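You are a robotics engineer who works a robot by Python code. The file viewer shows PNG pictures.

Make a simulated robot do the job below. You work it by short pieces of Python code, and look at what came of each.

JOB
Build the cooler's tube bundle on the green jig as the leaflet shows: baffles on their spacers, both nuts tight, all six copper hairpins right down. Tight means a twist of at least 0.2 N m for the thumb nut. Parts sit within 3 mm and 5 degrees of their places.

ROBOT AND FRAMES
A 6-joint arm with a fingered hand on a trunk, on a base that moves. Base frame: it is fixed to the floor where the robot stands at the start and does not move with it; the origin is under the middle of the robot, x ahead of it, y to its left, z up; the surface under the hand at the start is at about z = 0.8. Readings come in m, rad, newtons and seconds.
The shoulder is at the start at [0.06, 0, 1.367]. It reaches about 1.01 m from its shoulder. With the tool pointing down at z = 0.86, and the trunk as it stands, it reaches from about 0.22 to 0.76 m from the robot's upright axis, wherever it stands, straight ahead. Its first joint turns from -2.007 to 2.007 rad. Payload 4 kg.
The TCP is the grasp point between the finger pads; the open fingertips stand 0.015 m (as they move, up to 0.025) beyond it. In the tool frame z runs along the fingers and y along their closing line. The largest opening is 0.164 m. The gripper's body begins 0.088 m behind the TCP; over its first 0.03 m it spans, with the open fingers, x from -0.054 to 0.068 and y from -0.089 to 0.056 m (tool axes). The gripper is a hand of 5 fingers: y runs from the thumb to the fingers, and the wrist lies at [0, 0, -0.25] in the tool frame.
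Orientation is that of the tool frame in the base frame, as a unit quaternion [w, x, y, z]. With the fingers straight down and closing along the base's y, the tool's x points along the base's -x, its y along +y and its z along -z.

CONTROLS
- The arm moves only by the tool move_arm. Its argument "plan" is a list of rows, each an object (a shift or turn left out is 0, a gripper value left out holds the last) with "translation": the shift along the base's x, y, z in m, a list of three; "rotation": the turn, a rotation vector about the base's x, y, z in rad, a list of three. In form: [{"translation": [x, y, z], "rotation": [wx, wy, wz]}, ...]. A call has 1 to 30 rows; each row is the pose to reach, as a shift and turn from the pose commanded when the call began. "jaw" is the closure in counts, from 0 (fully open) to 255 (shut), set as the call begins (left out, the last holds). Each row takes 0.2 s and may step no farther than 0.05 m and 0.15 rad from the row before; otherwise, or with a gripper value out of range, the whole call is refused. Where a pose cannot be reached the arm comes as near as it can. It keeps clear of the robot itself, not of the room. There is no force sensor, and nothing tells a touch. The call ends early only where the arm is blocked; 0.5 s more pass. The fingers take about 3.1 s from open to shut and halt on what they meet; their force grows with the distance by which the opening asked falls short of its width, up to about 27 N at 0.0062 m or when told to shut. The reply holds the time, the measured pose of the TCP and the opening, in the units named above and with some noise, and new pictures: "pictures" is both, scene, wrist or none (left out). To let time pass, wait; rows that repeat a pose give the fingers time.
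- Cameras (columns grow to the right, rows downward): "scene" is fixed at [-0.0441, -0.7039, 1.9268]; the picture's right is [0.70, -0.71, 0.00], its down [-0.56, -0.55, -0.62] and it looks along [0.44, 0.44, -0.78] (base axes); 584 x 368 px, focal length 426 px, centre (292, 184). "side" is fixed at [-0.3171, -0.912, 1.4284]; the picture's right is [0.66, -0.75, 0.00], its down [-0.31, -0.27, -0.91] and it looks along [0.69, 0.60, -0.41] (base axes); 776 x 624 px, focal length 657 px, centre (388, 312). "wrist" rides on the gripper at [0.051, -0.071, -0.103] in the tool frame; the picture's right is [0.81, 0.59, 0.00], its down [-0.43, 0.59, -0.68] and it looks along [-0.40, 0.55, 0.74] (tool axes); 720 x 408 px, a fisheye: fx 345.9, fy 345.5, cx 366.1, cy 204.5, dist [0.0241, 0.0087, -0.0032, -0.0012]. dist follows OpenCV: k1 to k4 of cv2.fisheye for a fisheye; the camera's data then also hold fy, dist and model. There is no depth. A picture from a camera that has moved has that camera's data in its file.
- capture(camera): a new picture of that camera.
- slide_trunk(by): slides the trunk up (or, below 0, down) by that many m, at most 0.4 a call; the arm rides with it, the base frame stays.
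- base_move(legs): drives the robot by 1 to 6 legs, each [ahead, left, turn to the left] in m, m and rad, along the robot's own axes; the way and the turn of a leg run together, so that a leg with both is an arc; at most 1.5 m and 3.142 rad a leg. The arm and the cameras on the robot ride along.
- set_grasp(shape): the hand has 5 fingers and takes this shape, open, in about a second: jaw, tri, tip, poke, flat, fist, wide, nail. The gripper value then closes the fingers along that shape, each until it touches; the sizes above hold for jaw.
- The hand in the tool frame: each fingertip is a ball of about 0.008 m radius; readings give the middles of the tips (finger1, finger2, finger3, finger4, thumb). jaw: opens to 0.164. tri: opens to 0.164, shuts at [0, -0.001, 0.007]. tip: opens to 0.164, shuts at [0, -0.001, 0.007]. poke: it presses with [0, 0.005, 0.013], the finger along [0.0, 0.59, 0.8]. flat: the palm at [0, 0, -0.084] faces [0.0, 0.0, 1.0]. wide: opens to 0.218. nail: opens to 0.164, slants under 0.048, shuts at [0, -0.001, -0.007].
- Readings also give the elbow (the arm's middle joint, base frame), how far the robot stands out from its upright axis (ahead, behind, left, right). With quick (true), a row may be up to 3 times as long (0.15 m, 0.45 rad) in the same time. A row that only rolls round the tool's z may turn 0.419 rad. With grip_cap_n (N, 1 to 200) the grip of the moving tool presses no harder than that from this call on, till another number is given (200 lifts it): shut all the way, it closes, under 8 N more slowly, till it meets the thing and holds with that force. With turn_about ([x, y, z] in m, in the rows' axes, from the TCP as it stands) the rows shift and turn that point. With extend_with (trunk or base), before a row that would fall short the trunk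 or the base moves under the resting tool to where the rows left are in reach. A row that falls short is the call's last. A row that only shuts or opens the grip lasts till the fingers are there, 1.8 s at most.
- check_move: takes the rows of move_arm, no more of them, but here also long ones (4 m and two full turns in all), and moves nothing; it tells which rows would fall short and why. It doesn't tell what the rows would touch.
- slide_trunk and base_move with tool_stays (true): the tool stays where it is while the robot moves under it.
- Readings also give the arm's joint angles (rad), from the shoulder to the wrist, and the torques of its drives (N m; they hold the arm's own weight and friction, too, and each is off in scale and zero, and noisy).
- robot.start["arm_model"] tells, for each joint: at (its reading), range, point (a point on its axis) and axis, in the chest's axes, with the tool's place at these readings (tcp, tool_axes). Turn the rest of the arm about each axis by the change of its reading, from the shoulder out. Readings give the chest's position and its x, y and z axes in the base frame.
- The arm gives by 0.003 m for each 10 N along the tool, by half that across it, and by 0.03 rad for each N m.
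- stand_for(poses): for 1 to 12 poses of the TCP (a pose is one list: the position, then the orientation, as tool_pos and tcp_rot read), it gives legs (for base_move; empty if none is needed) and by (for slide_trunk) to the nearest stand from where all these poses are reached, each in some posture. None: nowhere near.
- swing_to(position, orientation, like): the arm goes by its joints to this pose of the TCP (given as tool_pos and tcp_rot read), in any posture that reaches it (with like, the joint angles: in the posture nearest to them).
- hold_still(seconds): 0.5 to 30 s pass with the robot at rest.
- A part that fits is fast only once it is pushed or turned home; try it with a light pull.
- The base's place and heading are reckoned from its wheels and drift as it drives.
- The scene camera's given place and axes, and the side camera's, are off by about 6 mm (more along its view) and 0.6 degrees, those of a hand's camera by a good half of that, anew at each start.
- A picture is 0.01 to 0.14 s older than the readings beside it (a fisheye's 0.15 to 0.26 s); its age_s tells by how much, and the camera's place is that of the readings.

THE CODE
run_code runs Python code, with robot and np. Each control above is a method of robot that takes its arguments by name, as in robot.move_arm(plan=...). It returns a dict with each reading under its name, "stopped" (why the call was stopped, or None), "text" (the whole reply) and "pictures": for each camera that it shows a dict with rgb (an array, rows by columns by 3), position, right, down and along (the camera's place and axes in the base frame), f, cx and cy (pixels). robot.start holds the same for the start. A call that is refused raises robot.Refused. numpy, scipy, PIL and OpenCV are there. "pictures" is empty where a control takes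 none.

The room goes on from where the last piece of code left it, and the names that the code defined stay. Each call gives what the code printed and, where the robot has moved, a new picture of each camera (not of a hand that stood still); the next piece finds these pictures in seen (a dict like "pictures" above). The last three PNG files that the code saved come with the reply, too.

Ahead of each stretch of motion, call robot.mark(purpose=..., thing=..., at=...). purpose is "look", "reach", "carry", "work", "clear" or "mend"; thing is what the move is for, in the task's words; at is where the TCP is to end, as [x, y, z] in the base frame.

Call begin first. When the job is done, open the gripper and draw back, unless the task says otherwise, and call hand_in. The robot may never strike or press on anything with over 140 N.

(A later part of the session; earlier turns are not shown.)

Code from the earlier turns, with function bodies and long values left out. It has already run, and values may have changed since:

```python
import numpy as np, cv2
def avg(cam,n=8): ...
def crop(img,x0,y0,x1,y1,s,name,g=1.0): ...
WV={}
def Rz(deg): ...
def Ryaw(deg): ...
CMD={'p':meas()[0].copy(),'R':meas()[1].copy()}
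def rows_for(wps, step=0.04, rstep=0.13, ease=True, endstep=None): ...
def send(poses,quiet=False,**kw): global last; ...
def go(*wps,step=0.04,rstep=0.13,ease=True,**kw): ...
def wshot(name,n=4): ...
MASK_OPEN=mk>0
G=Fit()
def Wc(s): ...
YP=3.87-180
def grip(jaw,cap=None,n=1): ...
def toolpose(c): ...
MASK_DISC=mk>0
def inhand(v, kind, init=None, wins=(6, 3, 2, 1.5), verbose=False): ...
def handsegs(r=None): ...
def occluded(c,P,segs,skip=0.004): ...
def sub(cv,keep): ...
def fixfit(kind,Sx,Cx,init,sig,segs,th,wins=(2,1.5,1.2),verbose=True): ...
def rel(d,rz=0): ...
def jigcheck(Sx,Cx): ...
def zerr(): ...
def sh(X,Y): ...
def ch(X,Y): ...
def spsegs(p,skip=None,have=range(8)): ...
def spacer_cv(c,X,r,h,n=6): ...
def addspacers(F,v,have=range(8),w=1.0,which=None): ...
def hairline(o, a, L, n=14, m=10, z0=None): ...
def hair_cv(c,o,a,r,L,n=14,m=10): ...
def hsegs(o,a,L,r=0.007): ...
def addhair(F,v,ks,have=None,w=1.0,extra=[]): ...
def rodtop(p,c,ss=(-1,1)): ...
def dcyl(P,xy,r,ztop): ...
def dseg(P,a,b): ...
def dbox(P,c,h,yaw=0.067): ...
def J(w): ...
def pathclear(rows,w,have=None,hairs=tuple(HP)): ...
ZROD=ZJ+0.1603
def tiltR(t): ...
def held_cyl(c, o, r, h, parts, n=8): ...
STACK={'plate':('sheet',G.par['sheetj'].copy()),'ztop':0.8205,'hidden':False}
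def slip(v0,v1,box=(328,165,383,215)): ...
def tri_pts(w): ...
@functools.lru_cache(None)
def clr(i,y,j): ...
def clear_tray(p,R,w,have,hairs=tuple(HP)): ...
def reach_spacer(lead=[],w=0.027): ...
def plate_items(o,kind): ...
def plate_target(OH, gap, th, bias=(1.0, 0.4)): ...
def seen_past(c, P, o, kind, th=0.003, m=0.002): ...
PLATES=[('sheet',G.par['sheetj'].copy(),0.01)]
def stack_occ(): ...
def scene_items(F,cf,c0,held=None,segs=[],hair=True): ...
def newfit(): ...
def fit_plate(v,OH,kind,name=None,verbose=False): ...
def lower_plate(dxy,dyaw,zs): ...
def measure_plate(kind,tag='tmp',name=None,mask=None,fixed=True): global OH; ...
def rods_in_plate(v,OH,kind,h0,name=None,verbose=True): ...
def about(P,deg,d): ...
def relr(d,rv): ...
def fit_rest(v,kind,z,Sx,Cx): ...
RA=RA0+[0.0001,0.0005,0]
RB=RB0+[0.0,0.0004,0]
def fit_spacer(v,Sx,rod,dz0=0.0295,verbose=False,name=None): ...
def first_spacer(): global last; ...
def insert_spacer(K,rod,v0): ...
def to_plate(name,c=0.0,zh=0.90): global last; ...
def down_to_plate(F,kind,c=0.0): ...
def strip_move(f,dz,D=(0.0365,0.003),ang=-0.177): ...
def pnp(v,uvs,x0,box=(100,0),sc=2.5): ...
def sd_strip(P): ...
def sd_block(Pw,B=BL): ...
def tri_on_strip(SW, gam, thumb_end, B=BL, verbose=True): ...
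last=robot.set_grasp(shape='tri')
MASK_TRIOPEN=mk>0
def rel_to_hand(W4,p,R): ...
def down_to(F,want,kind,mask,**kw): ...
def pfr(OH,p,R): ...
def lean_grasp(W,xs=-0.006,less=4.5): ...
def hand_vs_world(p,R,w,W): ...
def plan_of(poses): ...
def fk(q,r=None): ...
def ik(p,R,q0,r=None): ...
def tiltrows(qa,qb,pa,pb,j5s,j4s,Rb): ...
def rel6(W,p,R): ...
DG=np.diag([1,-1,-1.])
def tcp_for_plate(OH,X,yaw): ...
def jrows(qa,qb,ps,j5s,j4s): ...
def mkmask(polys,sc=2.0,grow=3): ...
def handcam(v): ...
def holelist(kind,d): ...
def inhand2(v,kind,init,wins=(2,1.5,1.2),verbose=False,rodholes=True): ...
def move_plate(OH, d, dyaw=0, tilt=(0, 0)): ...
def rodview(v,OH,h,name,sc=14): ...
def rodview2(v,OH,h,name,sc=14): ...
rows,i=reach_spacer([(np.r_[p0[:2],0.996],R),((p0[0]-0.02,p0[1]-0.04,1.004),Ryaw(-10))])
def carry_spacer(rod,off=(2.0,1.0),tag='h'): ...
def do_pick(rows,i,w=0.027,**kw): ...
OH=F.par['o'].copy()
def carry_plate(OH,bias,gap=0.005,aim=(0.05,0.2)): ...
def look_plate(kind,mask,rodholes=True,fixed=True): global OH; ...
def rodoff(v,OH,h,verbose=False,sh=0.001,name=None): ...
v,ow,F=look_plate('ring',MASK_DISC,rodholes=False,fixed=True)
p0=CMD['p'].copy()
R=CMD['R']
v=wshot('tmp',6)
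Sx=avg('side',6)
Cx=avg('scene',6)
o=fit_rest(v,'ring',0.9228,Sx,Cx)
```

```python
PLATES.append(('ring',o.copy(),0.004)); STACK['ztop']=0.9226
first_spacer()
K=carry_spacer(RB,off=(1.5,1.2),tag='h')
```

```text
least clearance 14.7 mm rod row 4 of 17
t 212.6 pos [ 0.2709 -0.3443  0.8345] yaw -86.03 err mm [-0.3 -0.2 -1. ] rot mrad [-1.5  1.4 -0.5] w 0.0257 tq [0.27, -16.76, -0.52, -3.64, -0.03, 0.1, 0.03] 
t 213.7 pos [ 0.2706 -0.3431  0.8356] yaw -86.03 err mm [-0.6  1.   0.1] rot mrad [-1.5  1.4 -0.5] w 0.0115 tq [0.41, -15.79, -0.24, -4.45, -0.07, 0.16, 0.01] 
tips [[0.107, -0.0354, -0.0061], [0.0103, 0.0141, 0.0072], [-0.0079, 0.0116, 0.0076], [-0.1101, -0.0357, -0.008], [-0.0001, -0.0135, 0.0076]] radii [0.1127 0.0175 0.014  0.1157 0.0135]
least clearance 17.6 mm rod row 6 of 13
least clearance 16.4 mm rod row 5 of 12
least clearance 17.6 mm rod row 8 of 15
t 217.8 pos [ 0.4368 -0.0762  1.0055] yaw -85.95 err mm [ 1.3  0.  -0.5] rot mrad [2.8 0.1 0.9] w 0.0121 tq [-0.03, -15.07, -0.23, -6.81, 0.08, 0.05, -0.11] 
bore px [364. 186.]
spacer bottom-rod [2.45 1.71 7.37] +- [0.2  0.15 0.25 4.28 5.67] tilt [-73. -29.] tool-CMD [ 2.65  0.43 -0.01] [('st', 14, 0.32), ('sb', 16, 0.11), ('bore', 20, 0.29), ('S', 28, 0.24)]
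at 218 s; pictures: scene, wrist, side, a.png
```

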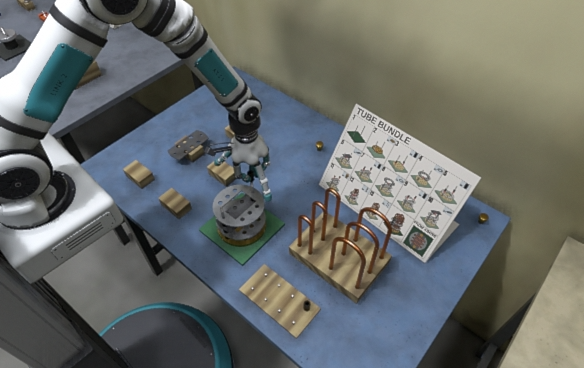

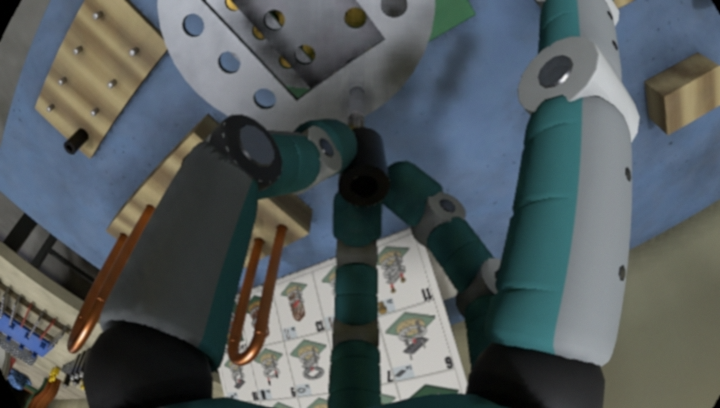

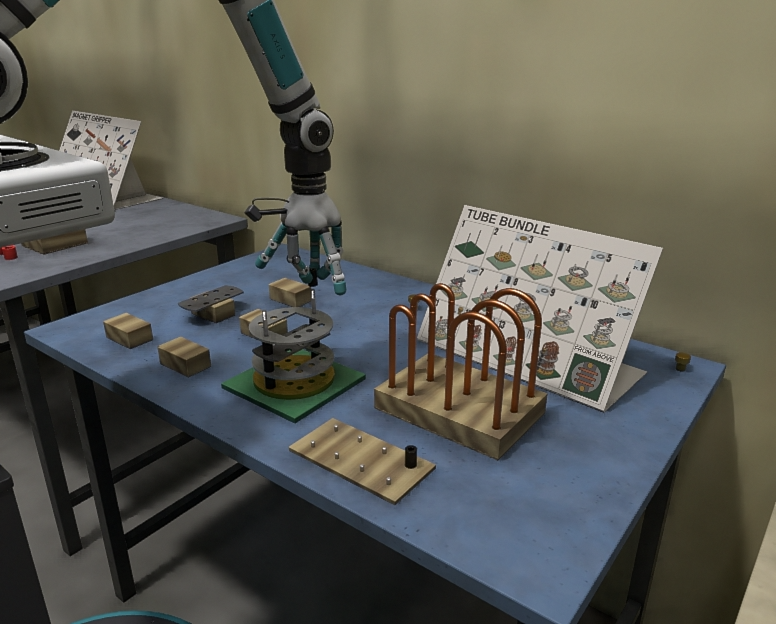

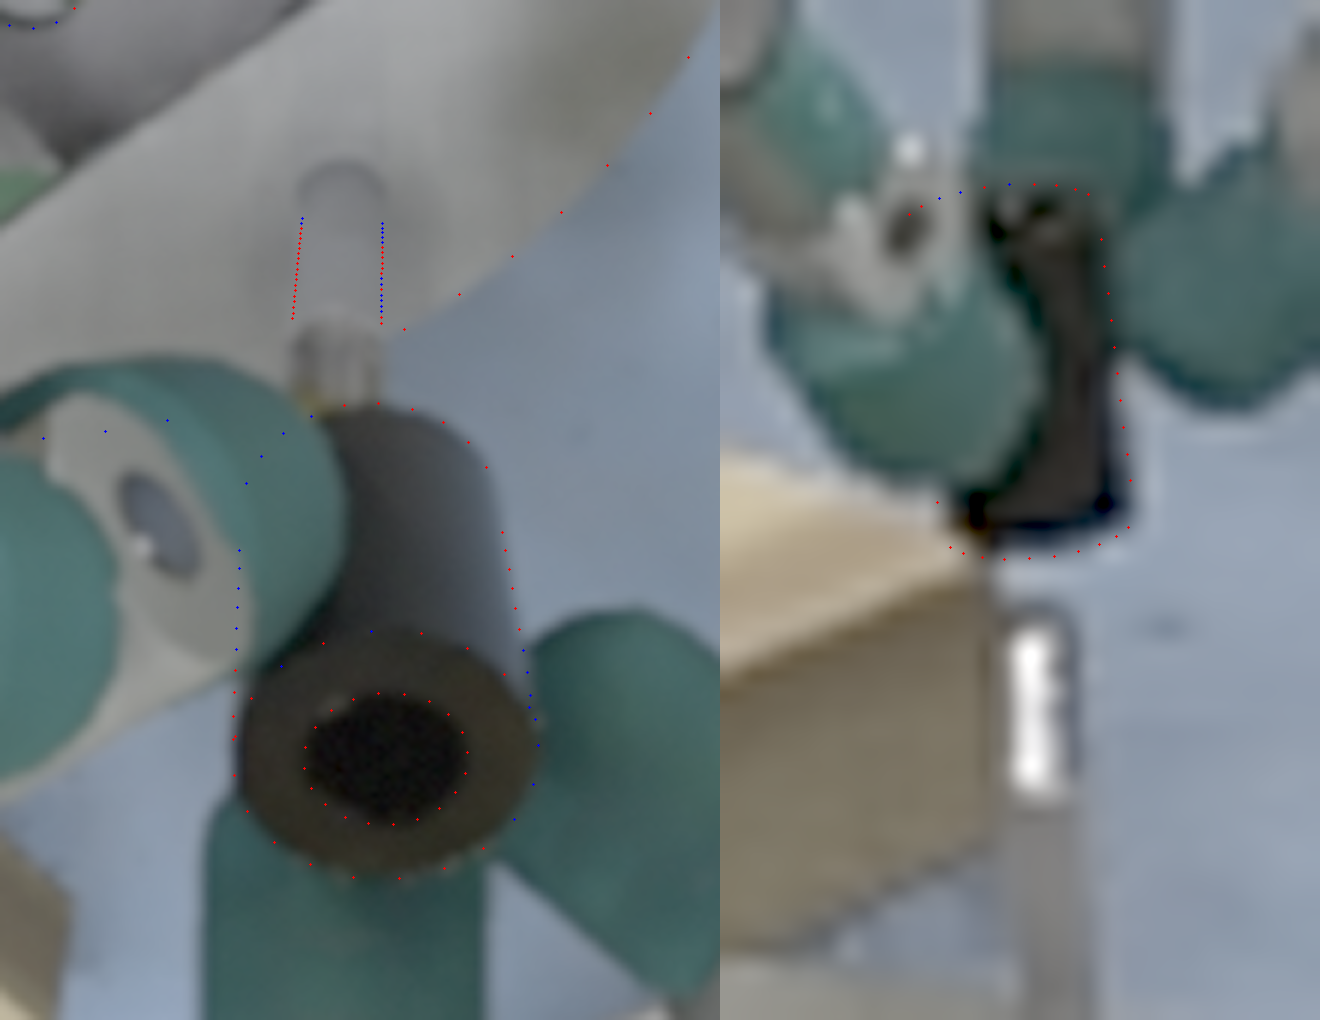

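```python
def insert_spacer2(K,rod,v0):
    o=K.par['o']; b=(o[:2]-rod[:2])*1e3; gap=(o[2]-ZROD)*1e3; assert np.hypot(*b)<5 and 4<gap<12
    Rd=tiltR(-0.85*o[3:]); X=CMD['p']+(o[:3]-K.tp); p1=X+Rd@(CMD['p']-X)-np.r_[b*1e-3,0]; R1=Rd@CMD['R']
    dmax=(o[2]-STACK['ztop']-0.0015)*1e3
    send([(p1-[0,0,z*1e-3],R1) for z in (min(3,gap-2),gap-1,gap+6,gap+13,gap+18,min(dmax,gap+22))])
    v=wshot('tmp',3); s=slip(v0,v); assert s<5 and zerr()<2.5
    go((p1-[0,0,dmax*1e-3],R1),step=0.012); assert zerr()<2.5
    robot.mark(purpose='clear',thing='spacer',at=[float(rod[0]),float(rod[1]),1.0])
    grip(J(0.027),cap=8)
    Sx=avg('side',3); crop(Sx['rgbf'],220,260,380,410,6,'b.png',0.6)
insert_spacer2(K,RB,WV['h'])
p0=CMD['p'].copy();R=Ryaw(-86); rows,i=reach_spacer([(np.r_[p0[:2],0.996],R),((p0[0]-0.03,p0[1]-0.035,1.004),R)]); do_pick(rows,i)
K=carry_spacer(RA,off=(0.8,1.2),tag='h2')
```

```text
t 219.3 pos [ 0.4338 -0.0772  0.9767] yaw -85.98 err mm [0.1 2.5 0.3] rot mrad [ 8.2 -2.7  0.8] w 0.0109 tq [-0.12, -15.26, 0.11, -5.88, -0.01, 0.43, -0.03] 
slip px -1 2 score 0.94
t 220.6 pos [ 0.434  -0.0784  0.9536] yaw -85.98 err mm [0.3 1.3 1.2] rot mrad [ 8.2 -2.7  0.8] w 0.0114 tq [-0.28, -14.0, -0.53, -4.81, -0.12, 1.0, -0.06] 
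t 222.1 pos [ 0.4341 -0.0798  0.9522] yaw -85.98 err mm [ 0.4 -0.1 -0.2] rot mrad [ 6.8 -1.4  0.9] w 0.0273 tq [0.39, -15.73, -0.5, -6.33, -0.08, 0.21, -0.07] 
tips [[0.1094, -0.0356, -0.0091], [0.0129, 0.0187, 0.0055], [-0.0131, 0.0187, 0.0058], [-0.1101, -0.0355, -0.0083], [-0.0004, -0.0212, 0.0069]] radii [0.115  0.0227 0.0228 0.1157 0.0212]
least clearance 2.4 mm rod row 0 of 14
Traceback (most recent call last):
  File "code119", line 12, in <module>
    p0=CMD['p'].copy();R=Ryaw(-86); rows,i=reach_spacer([(np.r_[p0[:2],0.996],R),((p0[0]-0.03,p0[1]-0.035,1.004),R)]); do_pick(rows,i)
                                                                                                                       ~~~~~~~^^^^^^^^
  File "code101", line 3, in do_pick
    assert pathclear(rows,w,[j for j in HAVE if j!=i])>0.003
           ^^^^^^^^^^^^^^^^^^^^^^^^^^^^^^^^^^^^^^^^^^^^^^^^^
AssertionError
at 222 s; pictures: scene, wrist, side, b.png
```

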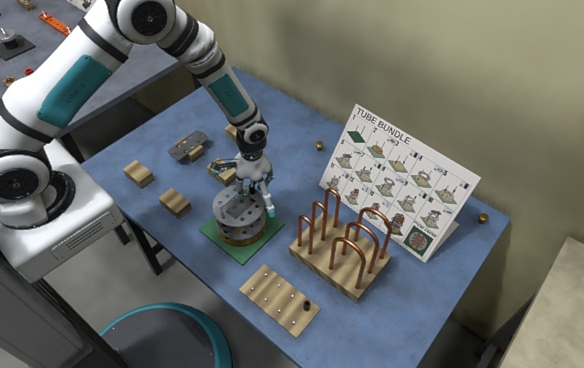

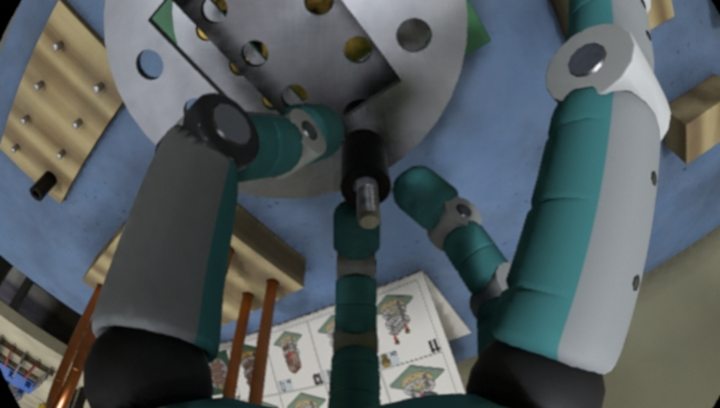

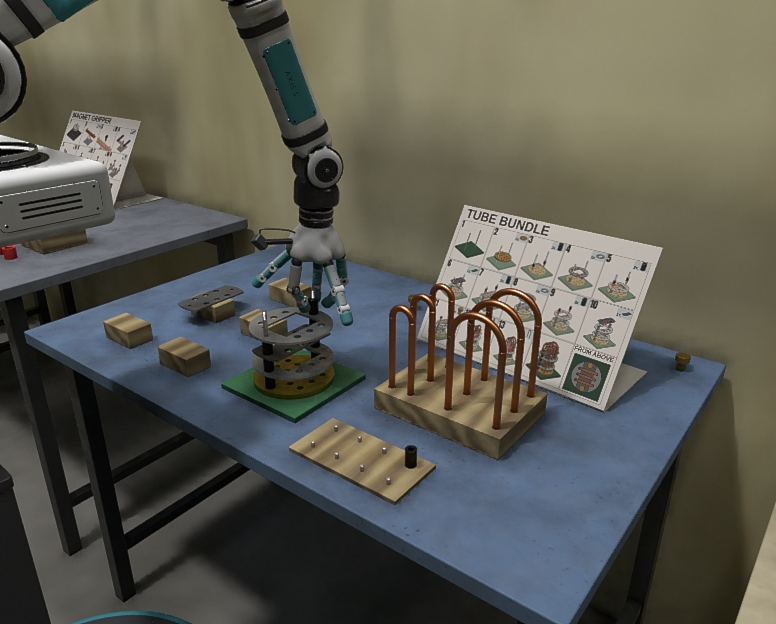

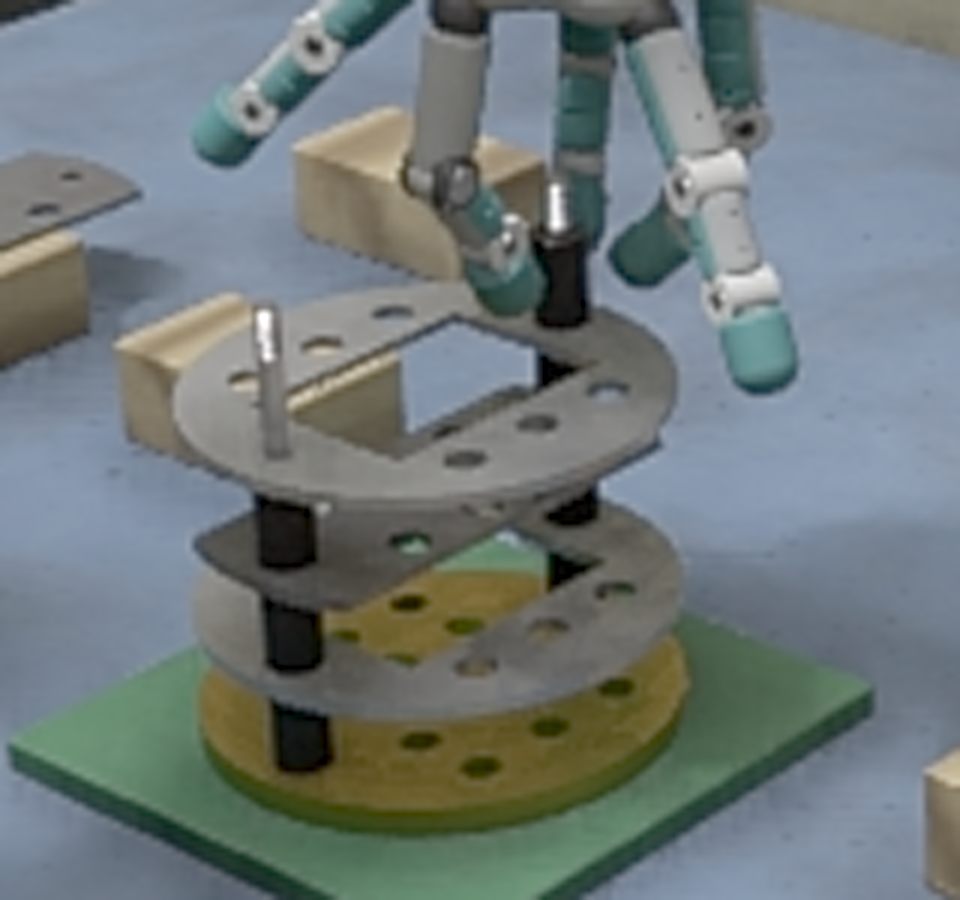

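```python
p0=np.r_[RB[:2]-[0.0012,0.0008],0];R=Ryaw(-86); rows,i=reach_spacer([(np.r_[p0[:2],0.962],R,0.015),(np.r_[p0[:2],0.996],R),((p0[0]-0.03,p0[1]-0.035,1.004),R)]); do_pick(rows,i)
K=carry_spacer(RA,off=(0.8,1.2),tag='h2')
```

```text
least clearance 5.1 mm rod row 0 of 15
t 226.2 pos [ 0.3219 -0.4046  0.8357] yaw -86.03 err mm [-0.4  0.5  0.2] rot mrad [ 1.4  1.5 -0.5] w 0.0268 tq [-0.15, -18.28, -0.33, -6.59, -0.11, 0.0, -0.04] 
t 227.3 pos [ 0.3219 -0.4046  0.8357] yaw -86.03 err mm [-0.4  0.5  0.2] rot mrad [ 1.4  1.5 -0.5] w 0.0125 tq [-0.26, -18.12, -0.32, -6.53, 0.09, -0.07, -0.09] 
tips [[0.1111, -0.0351, -0.0082], [0.0089, 0.0145, 0.007], [-0.0088, 0.0131, 0.0058], [-0.1112, -0.036, -0.0093], [0.0002, -0.0132, 0.0076]] radii [0.1165 0.017  0.0158 0.1169 0.0132]
least clearance 22.0 mm rod row 12 of 13
least clearance 23.8 mm rod row 11 of 12
least clearance 22.0 mm rod row 14 of 15
t 231.4 pos [ 0.316  -0.084   1.0071] yaw -86.03 err mm [-0.2  0.2  1.1] rot mrad [-1.5  1.4 -0.5] w 0.0119 tq [0.22, -11.91, 0.01, -4.29, -0.01, 0.12, -0.12] 
bore px [361. 187.]
spacer bottom-rod [2.61 0.61 7.52] +- [0.2  0.15 0.21 4.55 6.09] tilt [-69. -36.] tool-CMD [1.67 0.75 1.06] [('st', 18, 0.26), ('sb', 19, 0.24), ('bore', 20, 0.32), ('S', 31, 0.22)]
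at 231 s; pictures: scene, wrist, side, a.png
```

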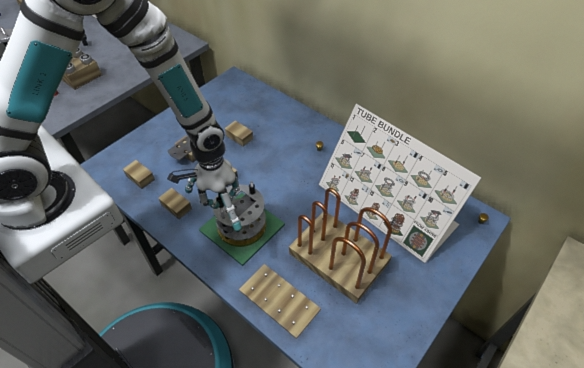

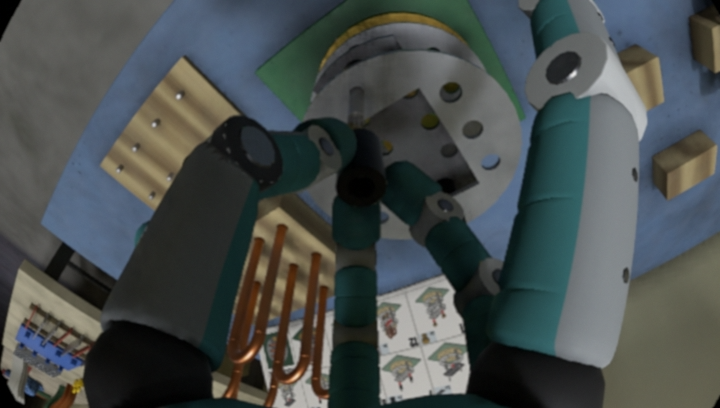

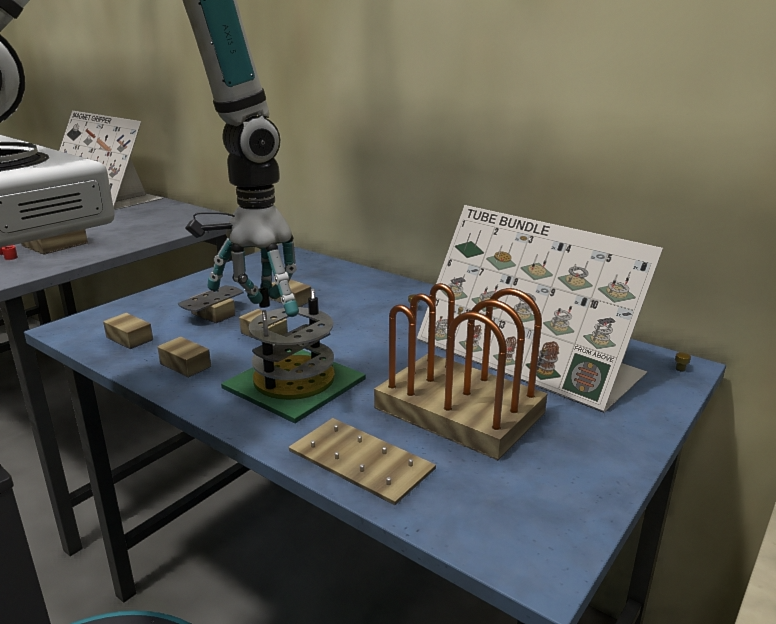

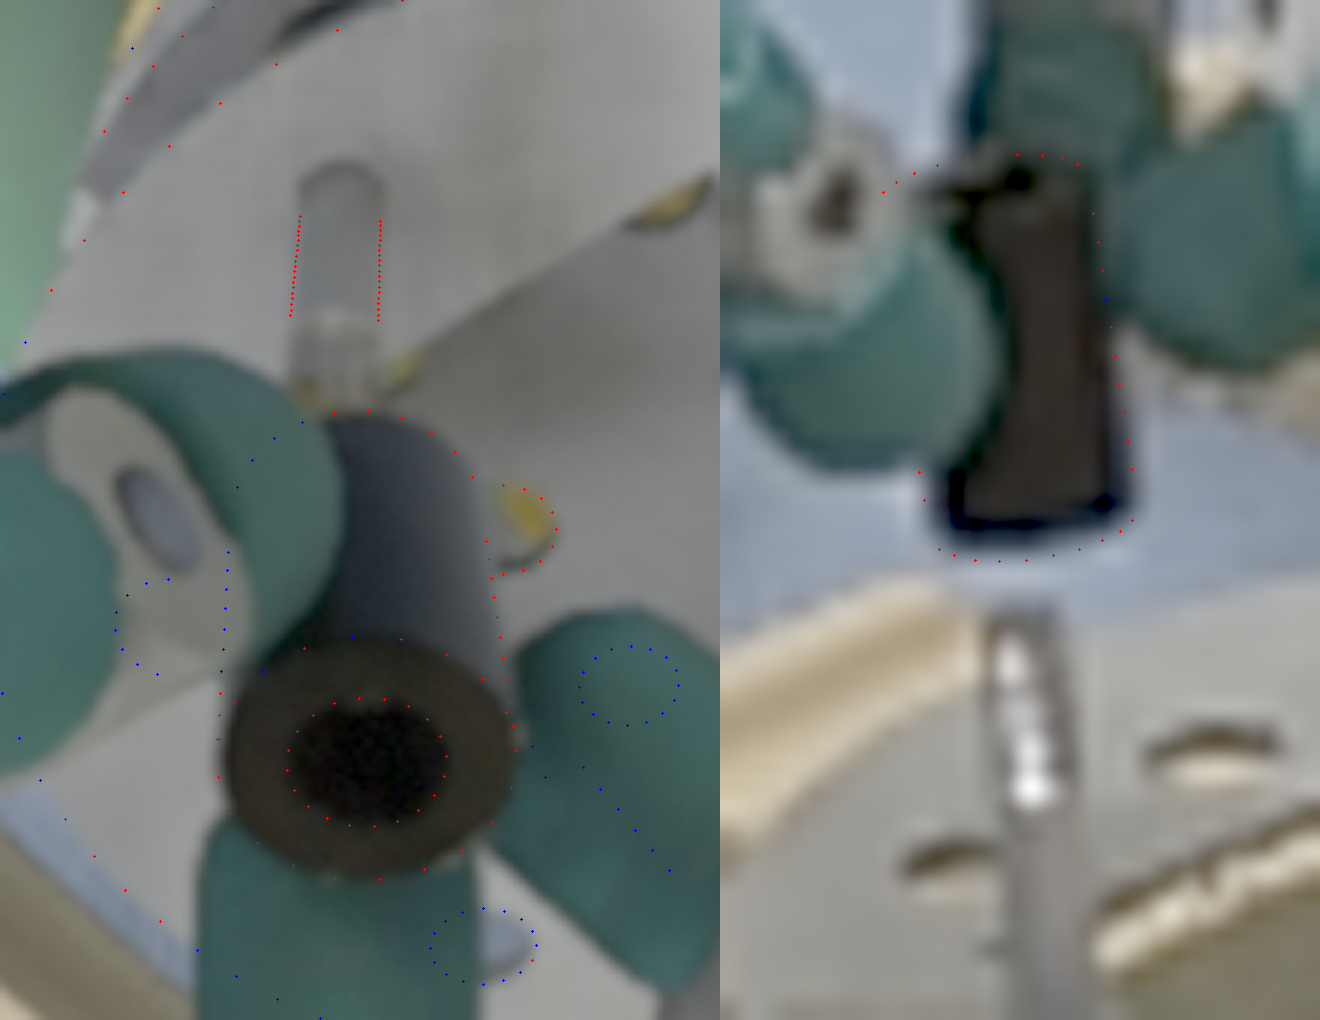

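```python
print(last['joint angles'])
o=K.par['o']; Rd=tiltR(-0.85*o[3:]); 
for z in (1.0,0.953): print(ik(np.r_[CMD['p'][:2],z],Rd@CMD['R'],last['joint angles']))
if abs(ik(np.r_[CMD['p'][:2],0.953],Rd@CMD['R'],last['joint angles'])[0][4])<0.7:
    insert_spacer2(K,RA,WV['h2']); STACK['ztop']+=0.030
```

```text
[0.239, 0.574, 0.0, 2.334, 0.002, 0.234, -0.311]
(array([ 0.2704,  0.6118,  0.    ,  2.2969,  0.1687,  0.2806, -0.5033]), np.float64(4.725430763943388e-08))
(array([ 0.2705,  0.7564,  0.    ,  2.2444,  0.2482,  0.1905, -0.5851]), np.float64(1.0040298929968709e-07))
t 233.1 pos [ 0.315  -0.0859  0.9772] yaw -86.08 err mm [0.5 0.6 0.8] rot mrad [ 2.9 -0.4 -0.5] w 0.012 tq [0.57, -12.78, -0.37, -3.11, 0.03, 0.13, -0.07] 
slip px 0 2 score 0.94
t 234.4 pos [ 0.315  -0.0871  0.9528] yaw -86.08 err mm [ 0.5 -0.6  0.4] rot mrad [ 2.9 -0.4 -0.5] w 0.0119 tq [0.71, -13.23, -0.43, -3.52, -0.19, -0.02, -0.02] 
t 235.9 pos [ 0.3151 -0.0876  0.953 ] yaw -86.08 err mm [ 0.6 -1.1  0.6] rot mrad [ 2.9 -0.4 -0.5] w 0.0268 tq [0.34, -13.01, 0.0, -3.71, -0.03, 0.16, -0.07] 
tips [[0.1121, -0.0368, -0.0105], [0.0117, 0.0185, 0.0075], [-0.0135, 0.0165, 0.0061], [-0.1104, -0.0359, -0.0083], [-0.0008, -0.0218, 0.0079]] radii [0.118  0.0219 0.0213 0.1161 0.0218]
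at 236 s; pictures: scene, wrist, side, b.png
```

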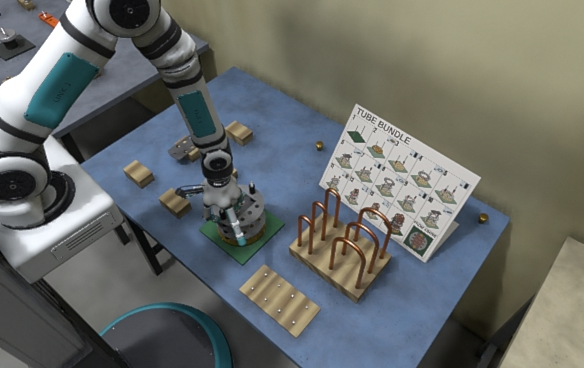

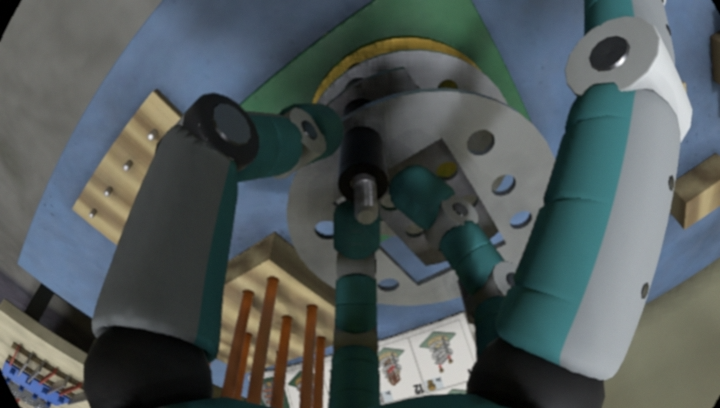

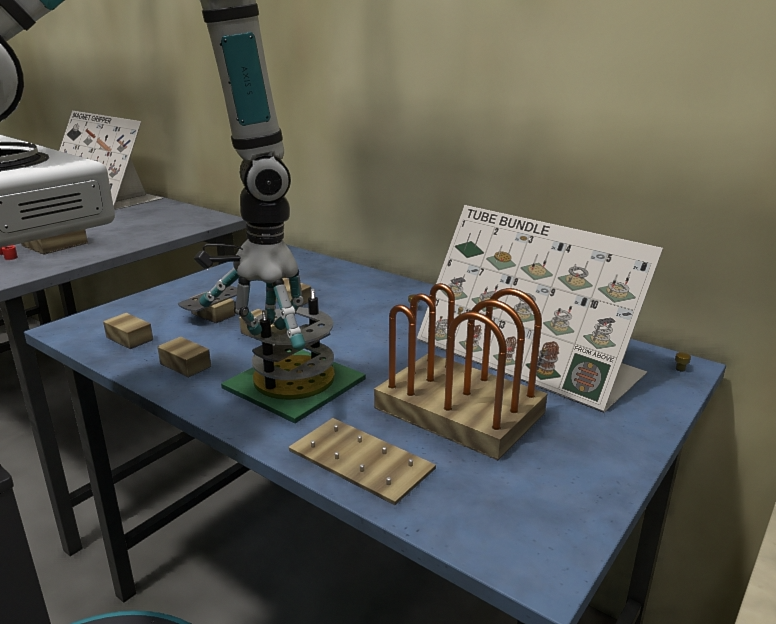

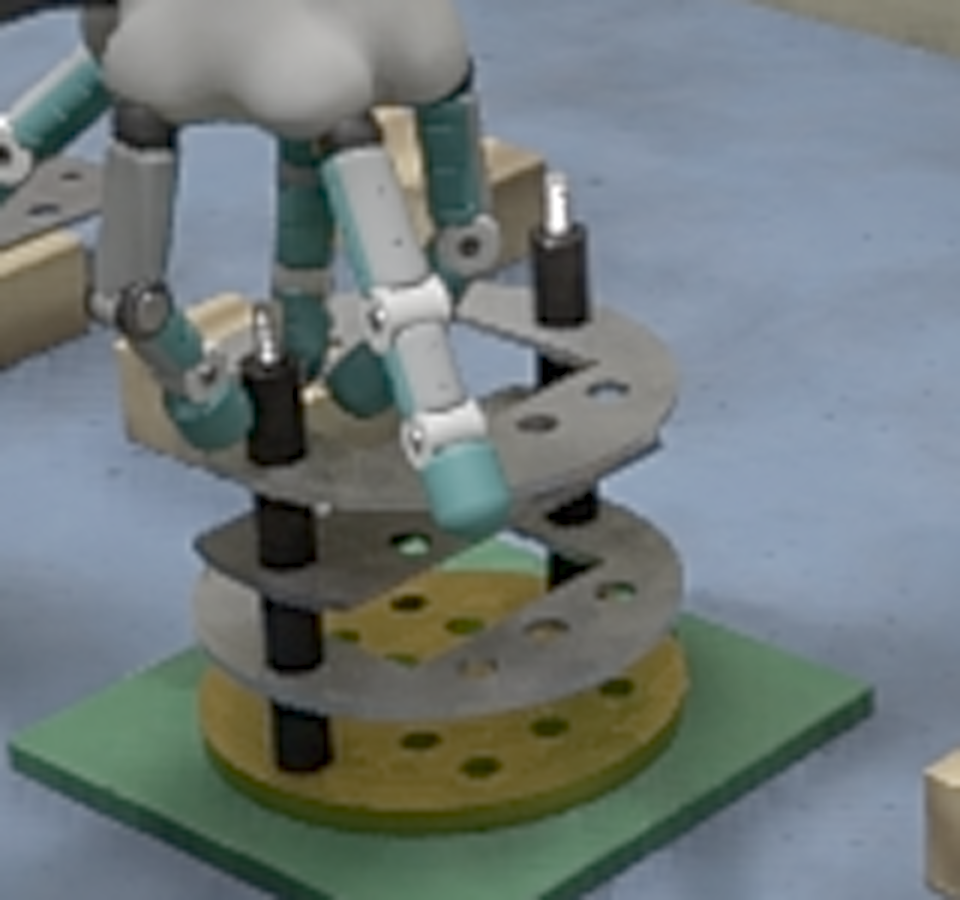

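```python
X=G.par['strip2']; Rp=Ryaw(YP); T=np.r_[X[:2]-[0.0008,0.0006],0.895]-0.0265*Rp[:,1]; print(T)
robot.mark(purpose='reach',thing='strip baffle',at=[float(T[0]),float(T[1]),0.8475])
p0=np.r_[RA[:2]-[0.0008,0.0008]]; R=Ryaw(-86); u=(T[:2]-p0); u/=np.linalg.norm(u)
wp=[(np.r_[p0,0.964],R,0.015),(np.r_[p0,0.998],R),(np.r_[p0+u*0.05,1.008],Ryaw(-102)),(np.r_[T[:2]-u*0.10,0.975],Ryaw(-158)),(T+[0,0,0.012],Rp,0.03),(T,Rp,0.012)]
rows=rows_for(wp,step=0.04,rstep=0.14)
assert pathclear(rows[2:],[min(0.164,0.027+0.0106*k) for k in range(2,42)])>0.004
print(hand_vs_world(T-[0,0,0.0475],Rp,0.164,None))
send(rows,jaw=0,grip_cap_n=200)
v=wshot('strip2a'); v['mask']=MASK_TRIOPEN
o=np.r_[Rz(-3.87)@(X[:3]-toolpose(v)[0]),0,0,0]
F=inhand(v,'strip',o,wins=(6,4,3,2,1.5)); F.draw(F.cf,(160,0,560,300),3,'a.png'); print(last['fingertips'])
```

```text
[0.4597 0.3233 0.895 ]
least clearance 27.7 mm rod row 0 of 15
{'bstrip2': (13.9, 17)}
t 239.7 pos [0.4605 0.3252 0.8923] yaw -176.22 err mm [ 0.8  1.9 -2.7] rot mrad [ 0.1 -2.  -1.5] w 0.1634 tq [-0.15, -18.42, -0.45, -8.14, 0.11, -0.1, -0.06] 
in hand [  0.12 -28.5  -51.34   1.02   2.17  -0.31] [('0.15', 112), ('0.11', 46)]
[[0.1119, -0.0359, -0.0103], [0.0534, 0.0731, 0.0055], [-0.0534, 0.0724, 0.0061], [-0.1125, -0.0369, -0.0117], [0.0002, -0.0908, 0.0073]]
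at 240 s; pictures: scene, wrist, side, a.png
```

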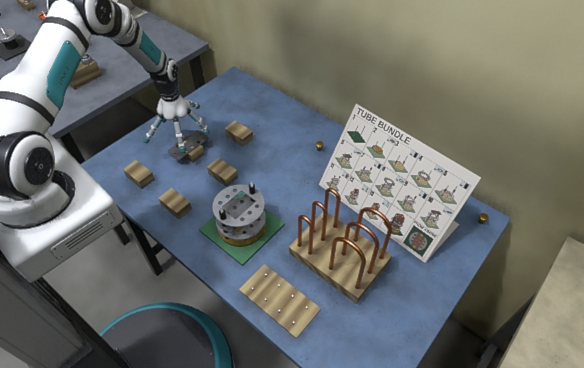

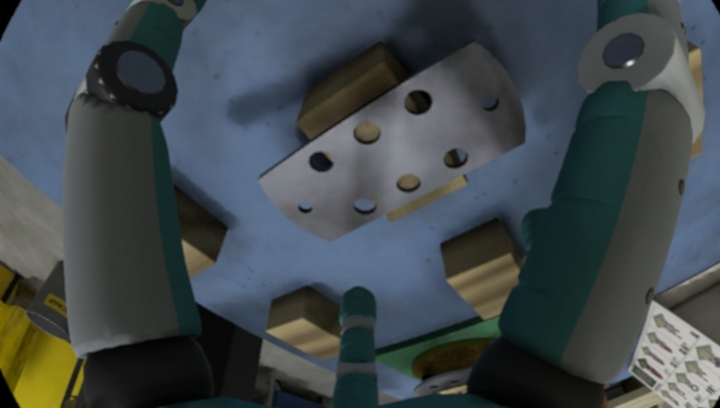

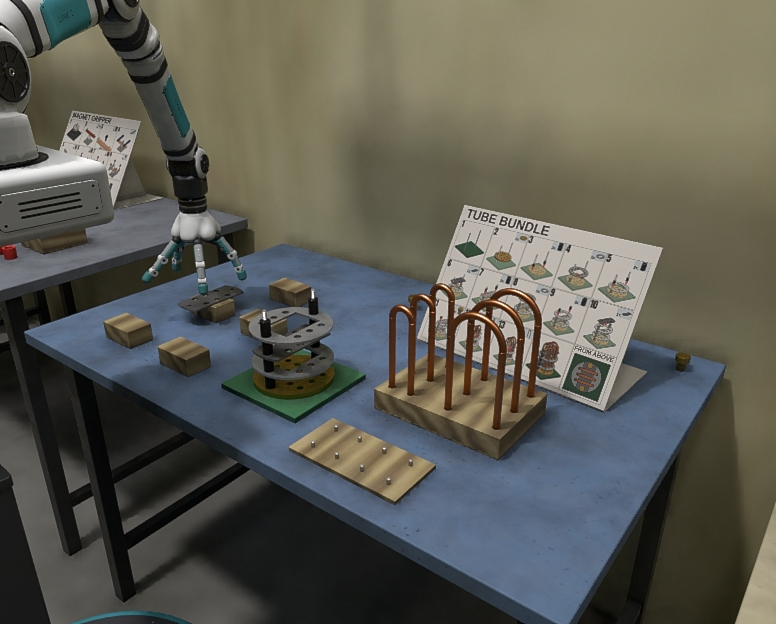

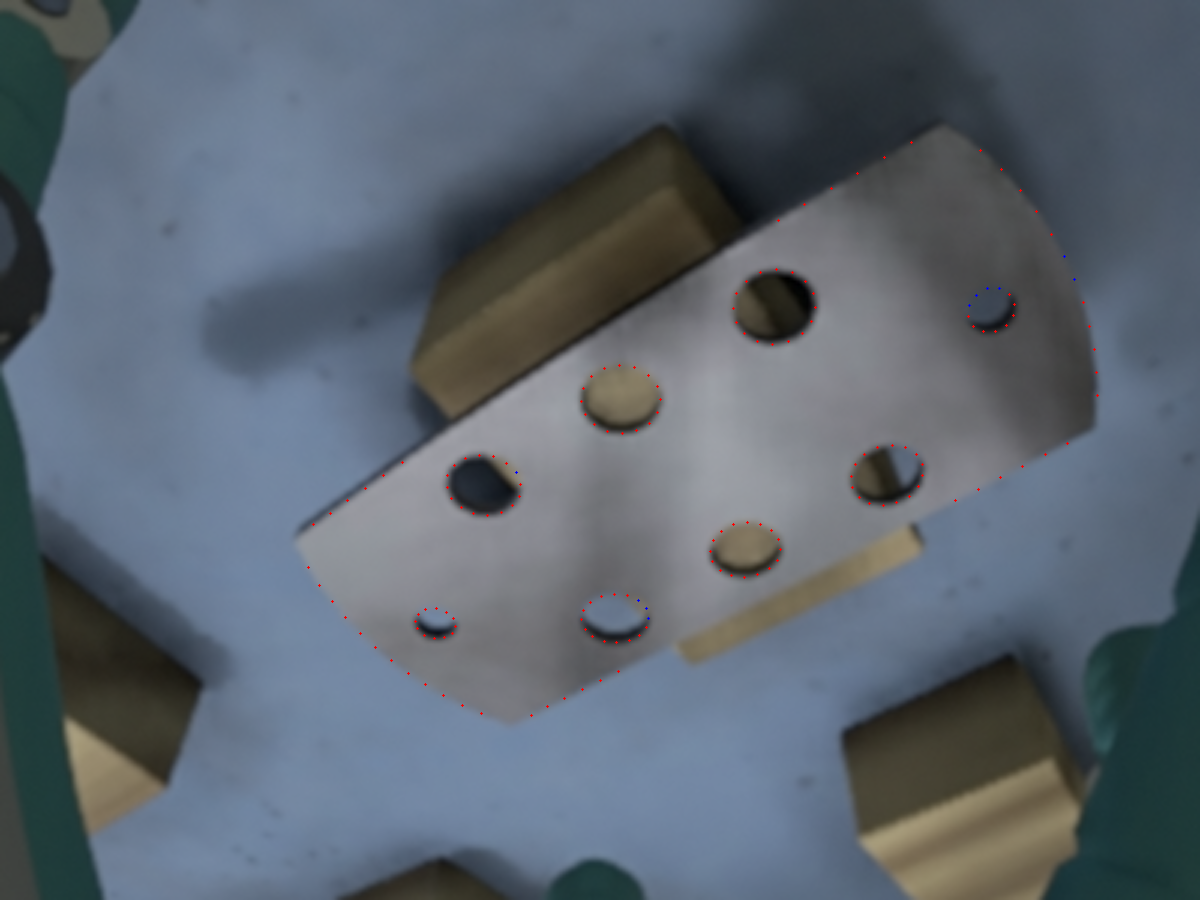

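```python
F=down_to(F,[0,-0.0268,-0.0042],'strip',MASK_TRIOPEN); print(last['fingertips']); F.draw(F.cf,(160,0,560,300),3,'a.png')
Sx=avg('side',6); crop(Sx['rgbf'],130,240,270,340,8,'b.png',0.7)
```

```text
t 241.0 pos [0.4594 0.3223 0.8473] yaw -176.10 err mm [-0.5  0.7 -0.6] rot mrad [ 0.1 -2.   0.5] w 0.1634 tq [-0.18, -19.43, -0.41, -7.28, 0.01, -0.07, -0.03] 
in hand [  0.86 -25.55  -4.02   0.02   1.14  -0.31] [('0.12', 112), ('0.19', 26)]
[[0.1119, -0.0359, -0.0103], [0.0534, 0.0731, 0.0055], [-0.0534, 0.0724, 0.0061], [-0.1125, -0.0369, -0.0117], [0.0002, -0.0908, 0.0073]]
at 241 s; pictures: scene, wrist, side, a.png, b.png
```

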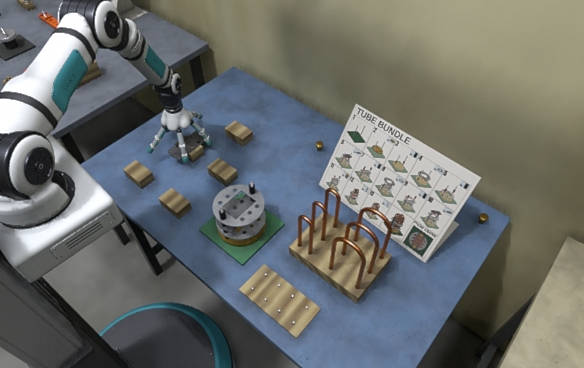

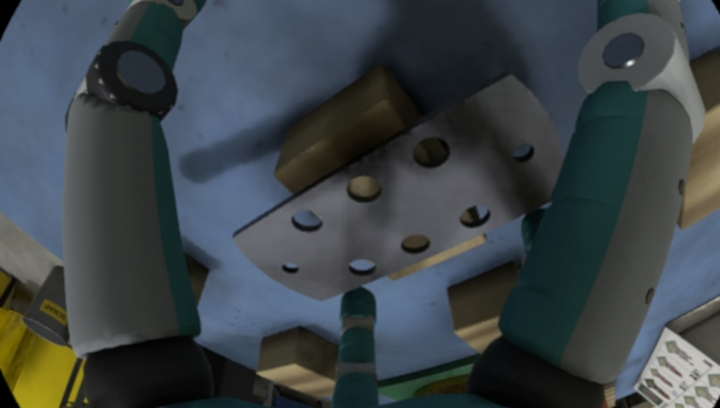

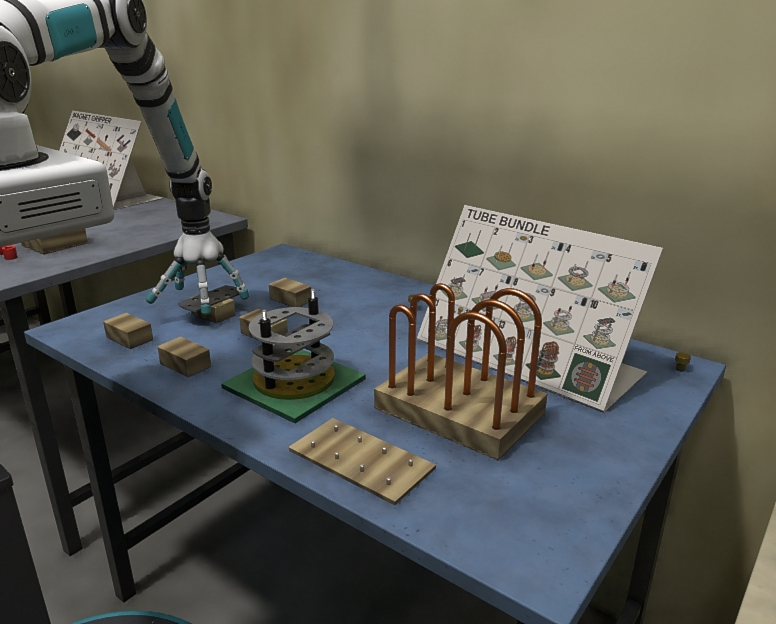

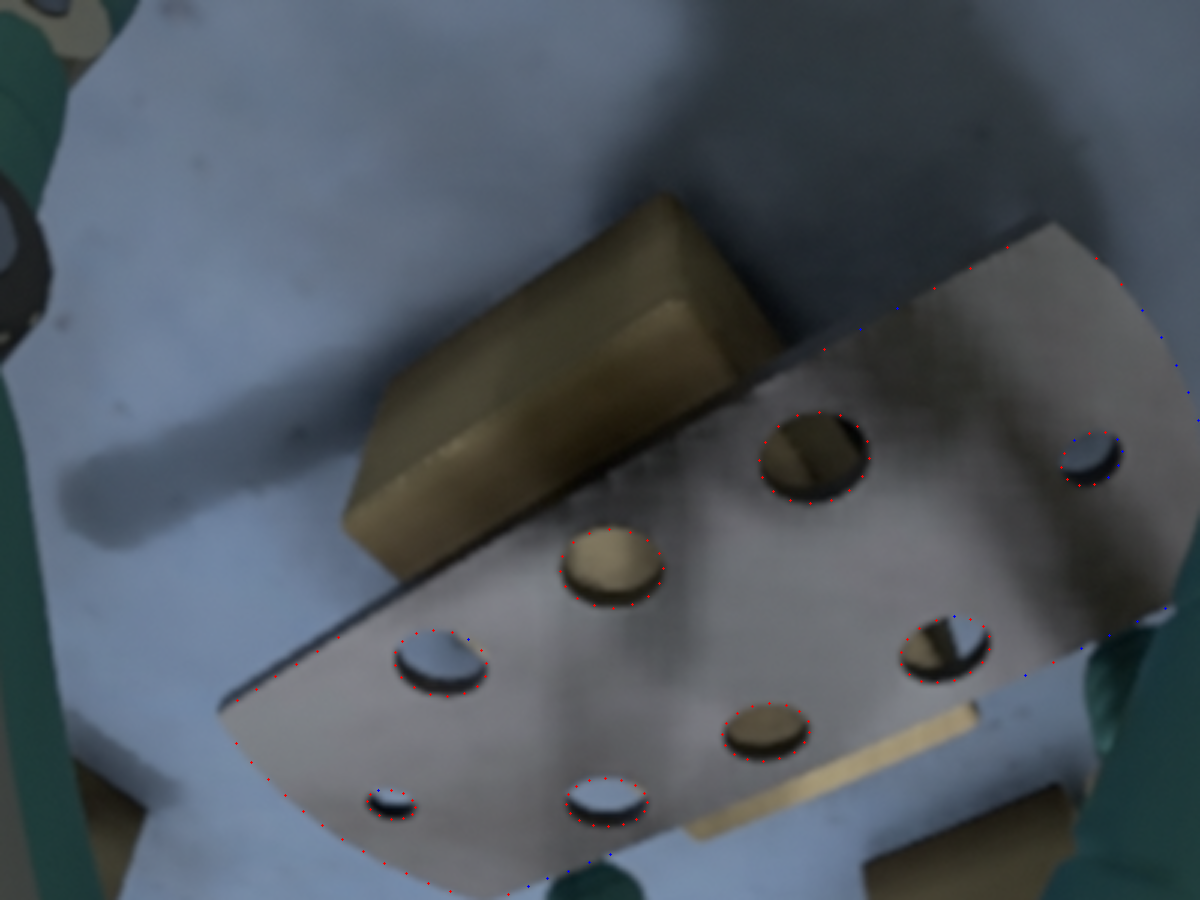

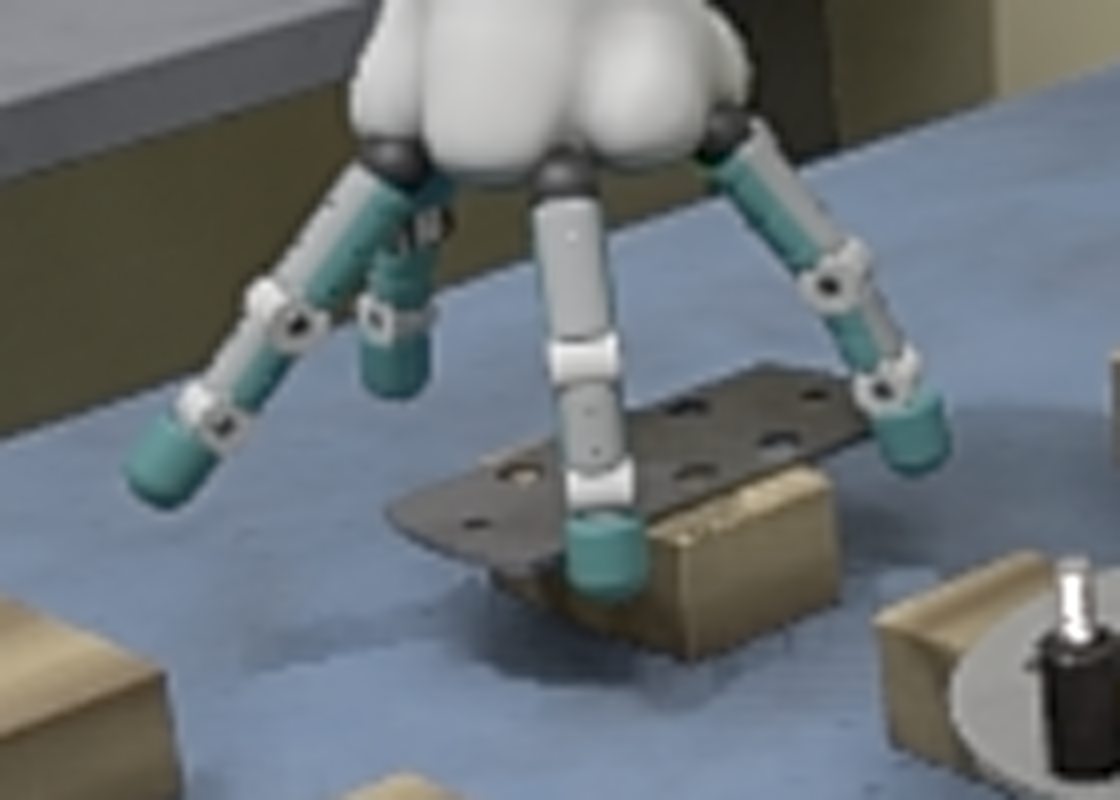

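```python
Rh=CMD['R']@DG; T=CMD['p']+Rh@np.array([0.0008,0.0013,0.0003])
r=send([(T,CMD['R'])]*2,jaw=255,grip_cap_n=15); print(r['fingertips'])
v=wshot('tmp',4); v['mask']=MASK_TRIOPEN; crop(v['rgbf'],0,0,720,408,2,'a.png',0.7)
```

```text
t 241.8 pos [0.4606 0.3228 0.8471] yaw -176.10 err mm [-0.  -0.1 -1.1] rot mrad [ 0.1 -4.   0.5] w 0.1482 tq [0.21, -19.47, -0.84, -8.02, 0.09, -0.17, -0.07] 
[[0.1128, -0.0374, -0.0113], [0.0467, 0.0658, 0.0072], [-0.0471, 0.0647, 0.0068], [-0.1125, -0.0369, -0.0117], [-0.0004, -0.0822, 0.0067]]
at 242 s; pictures: scene, wrist, side, a.png
```

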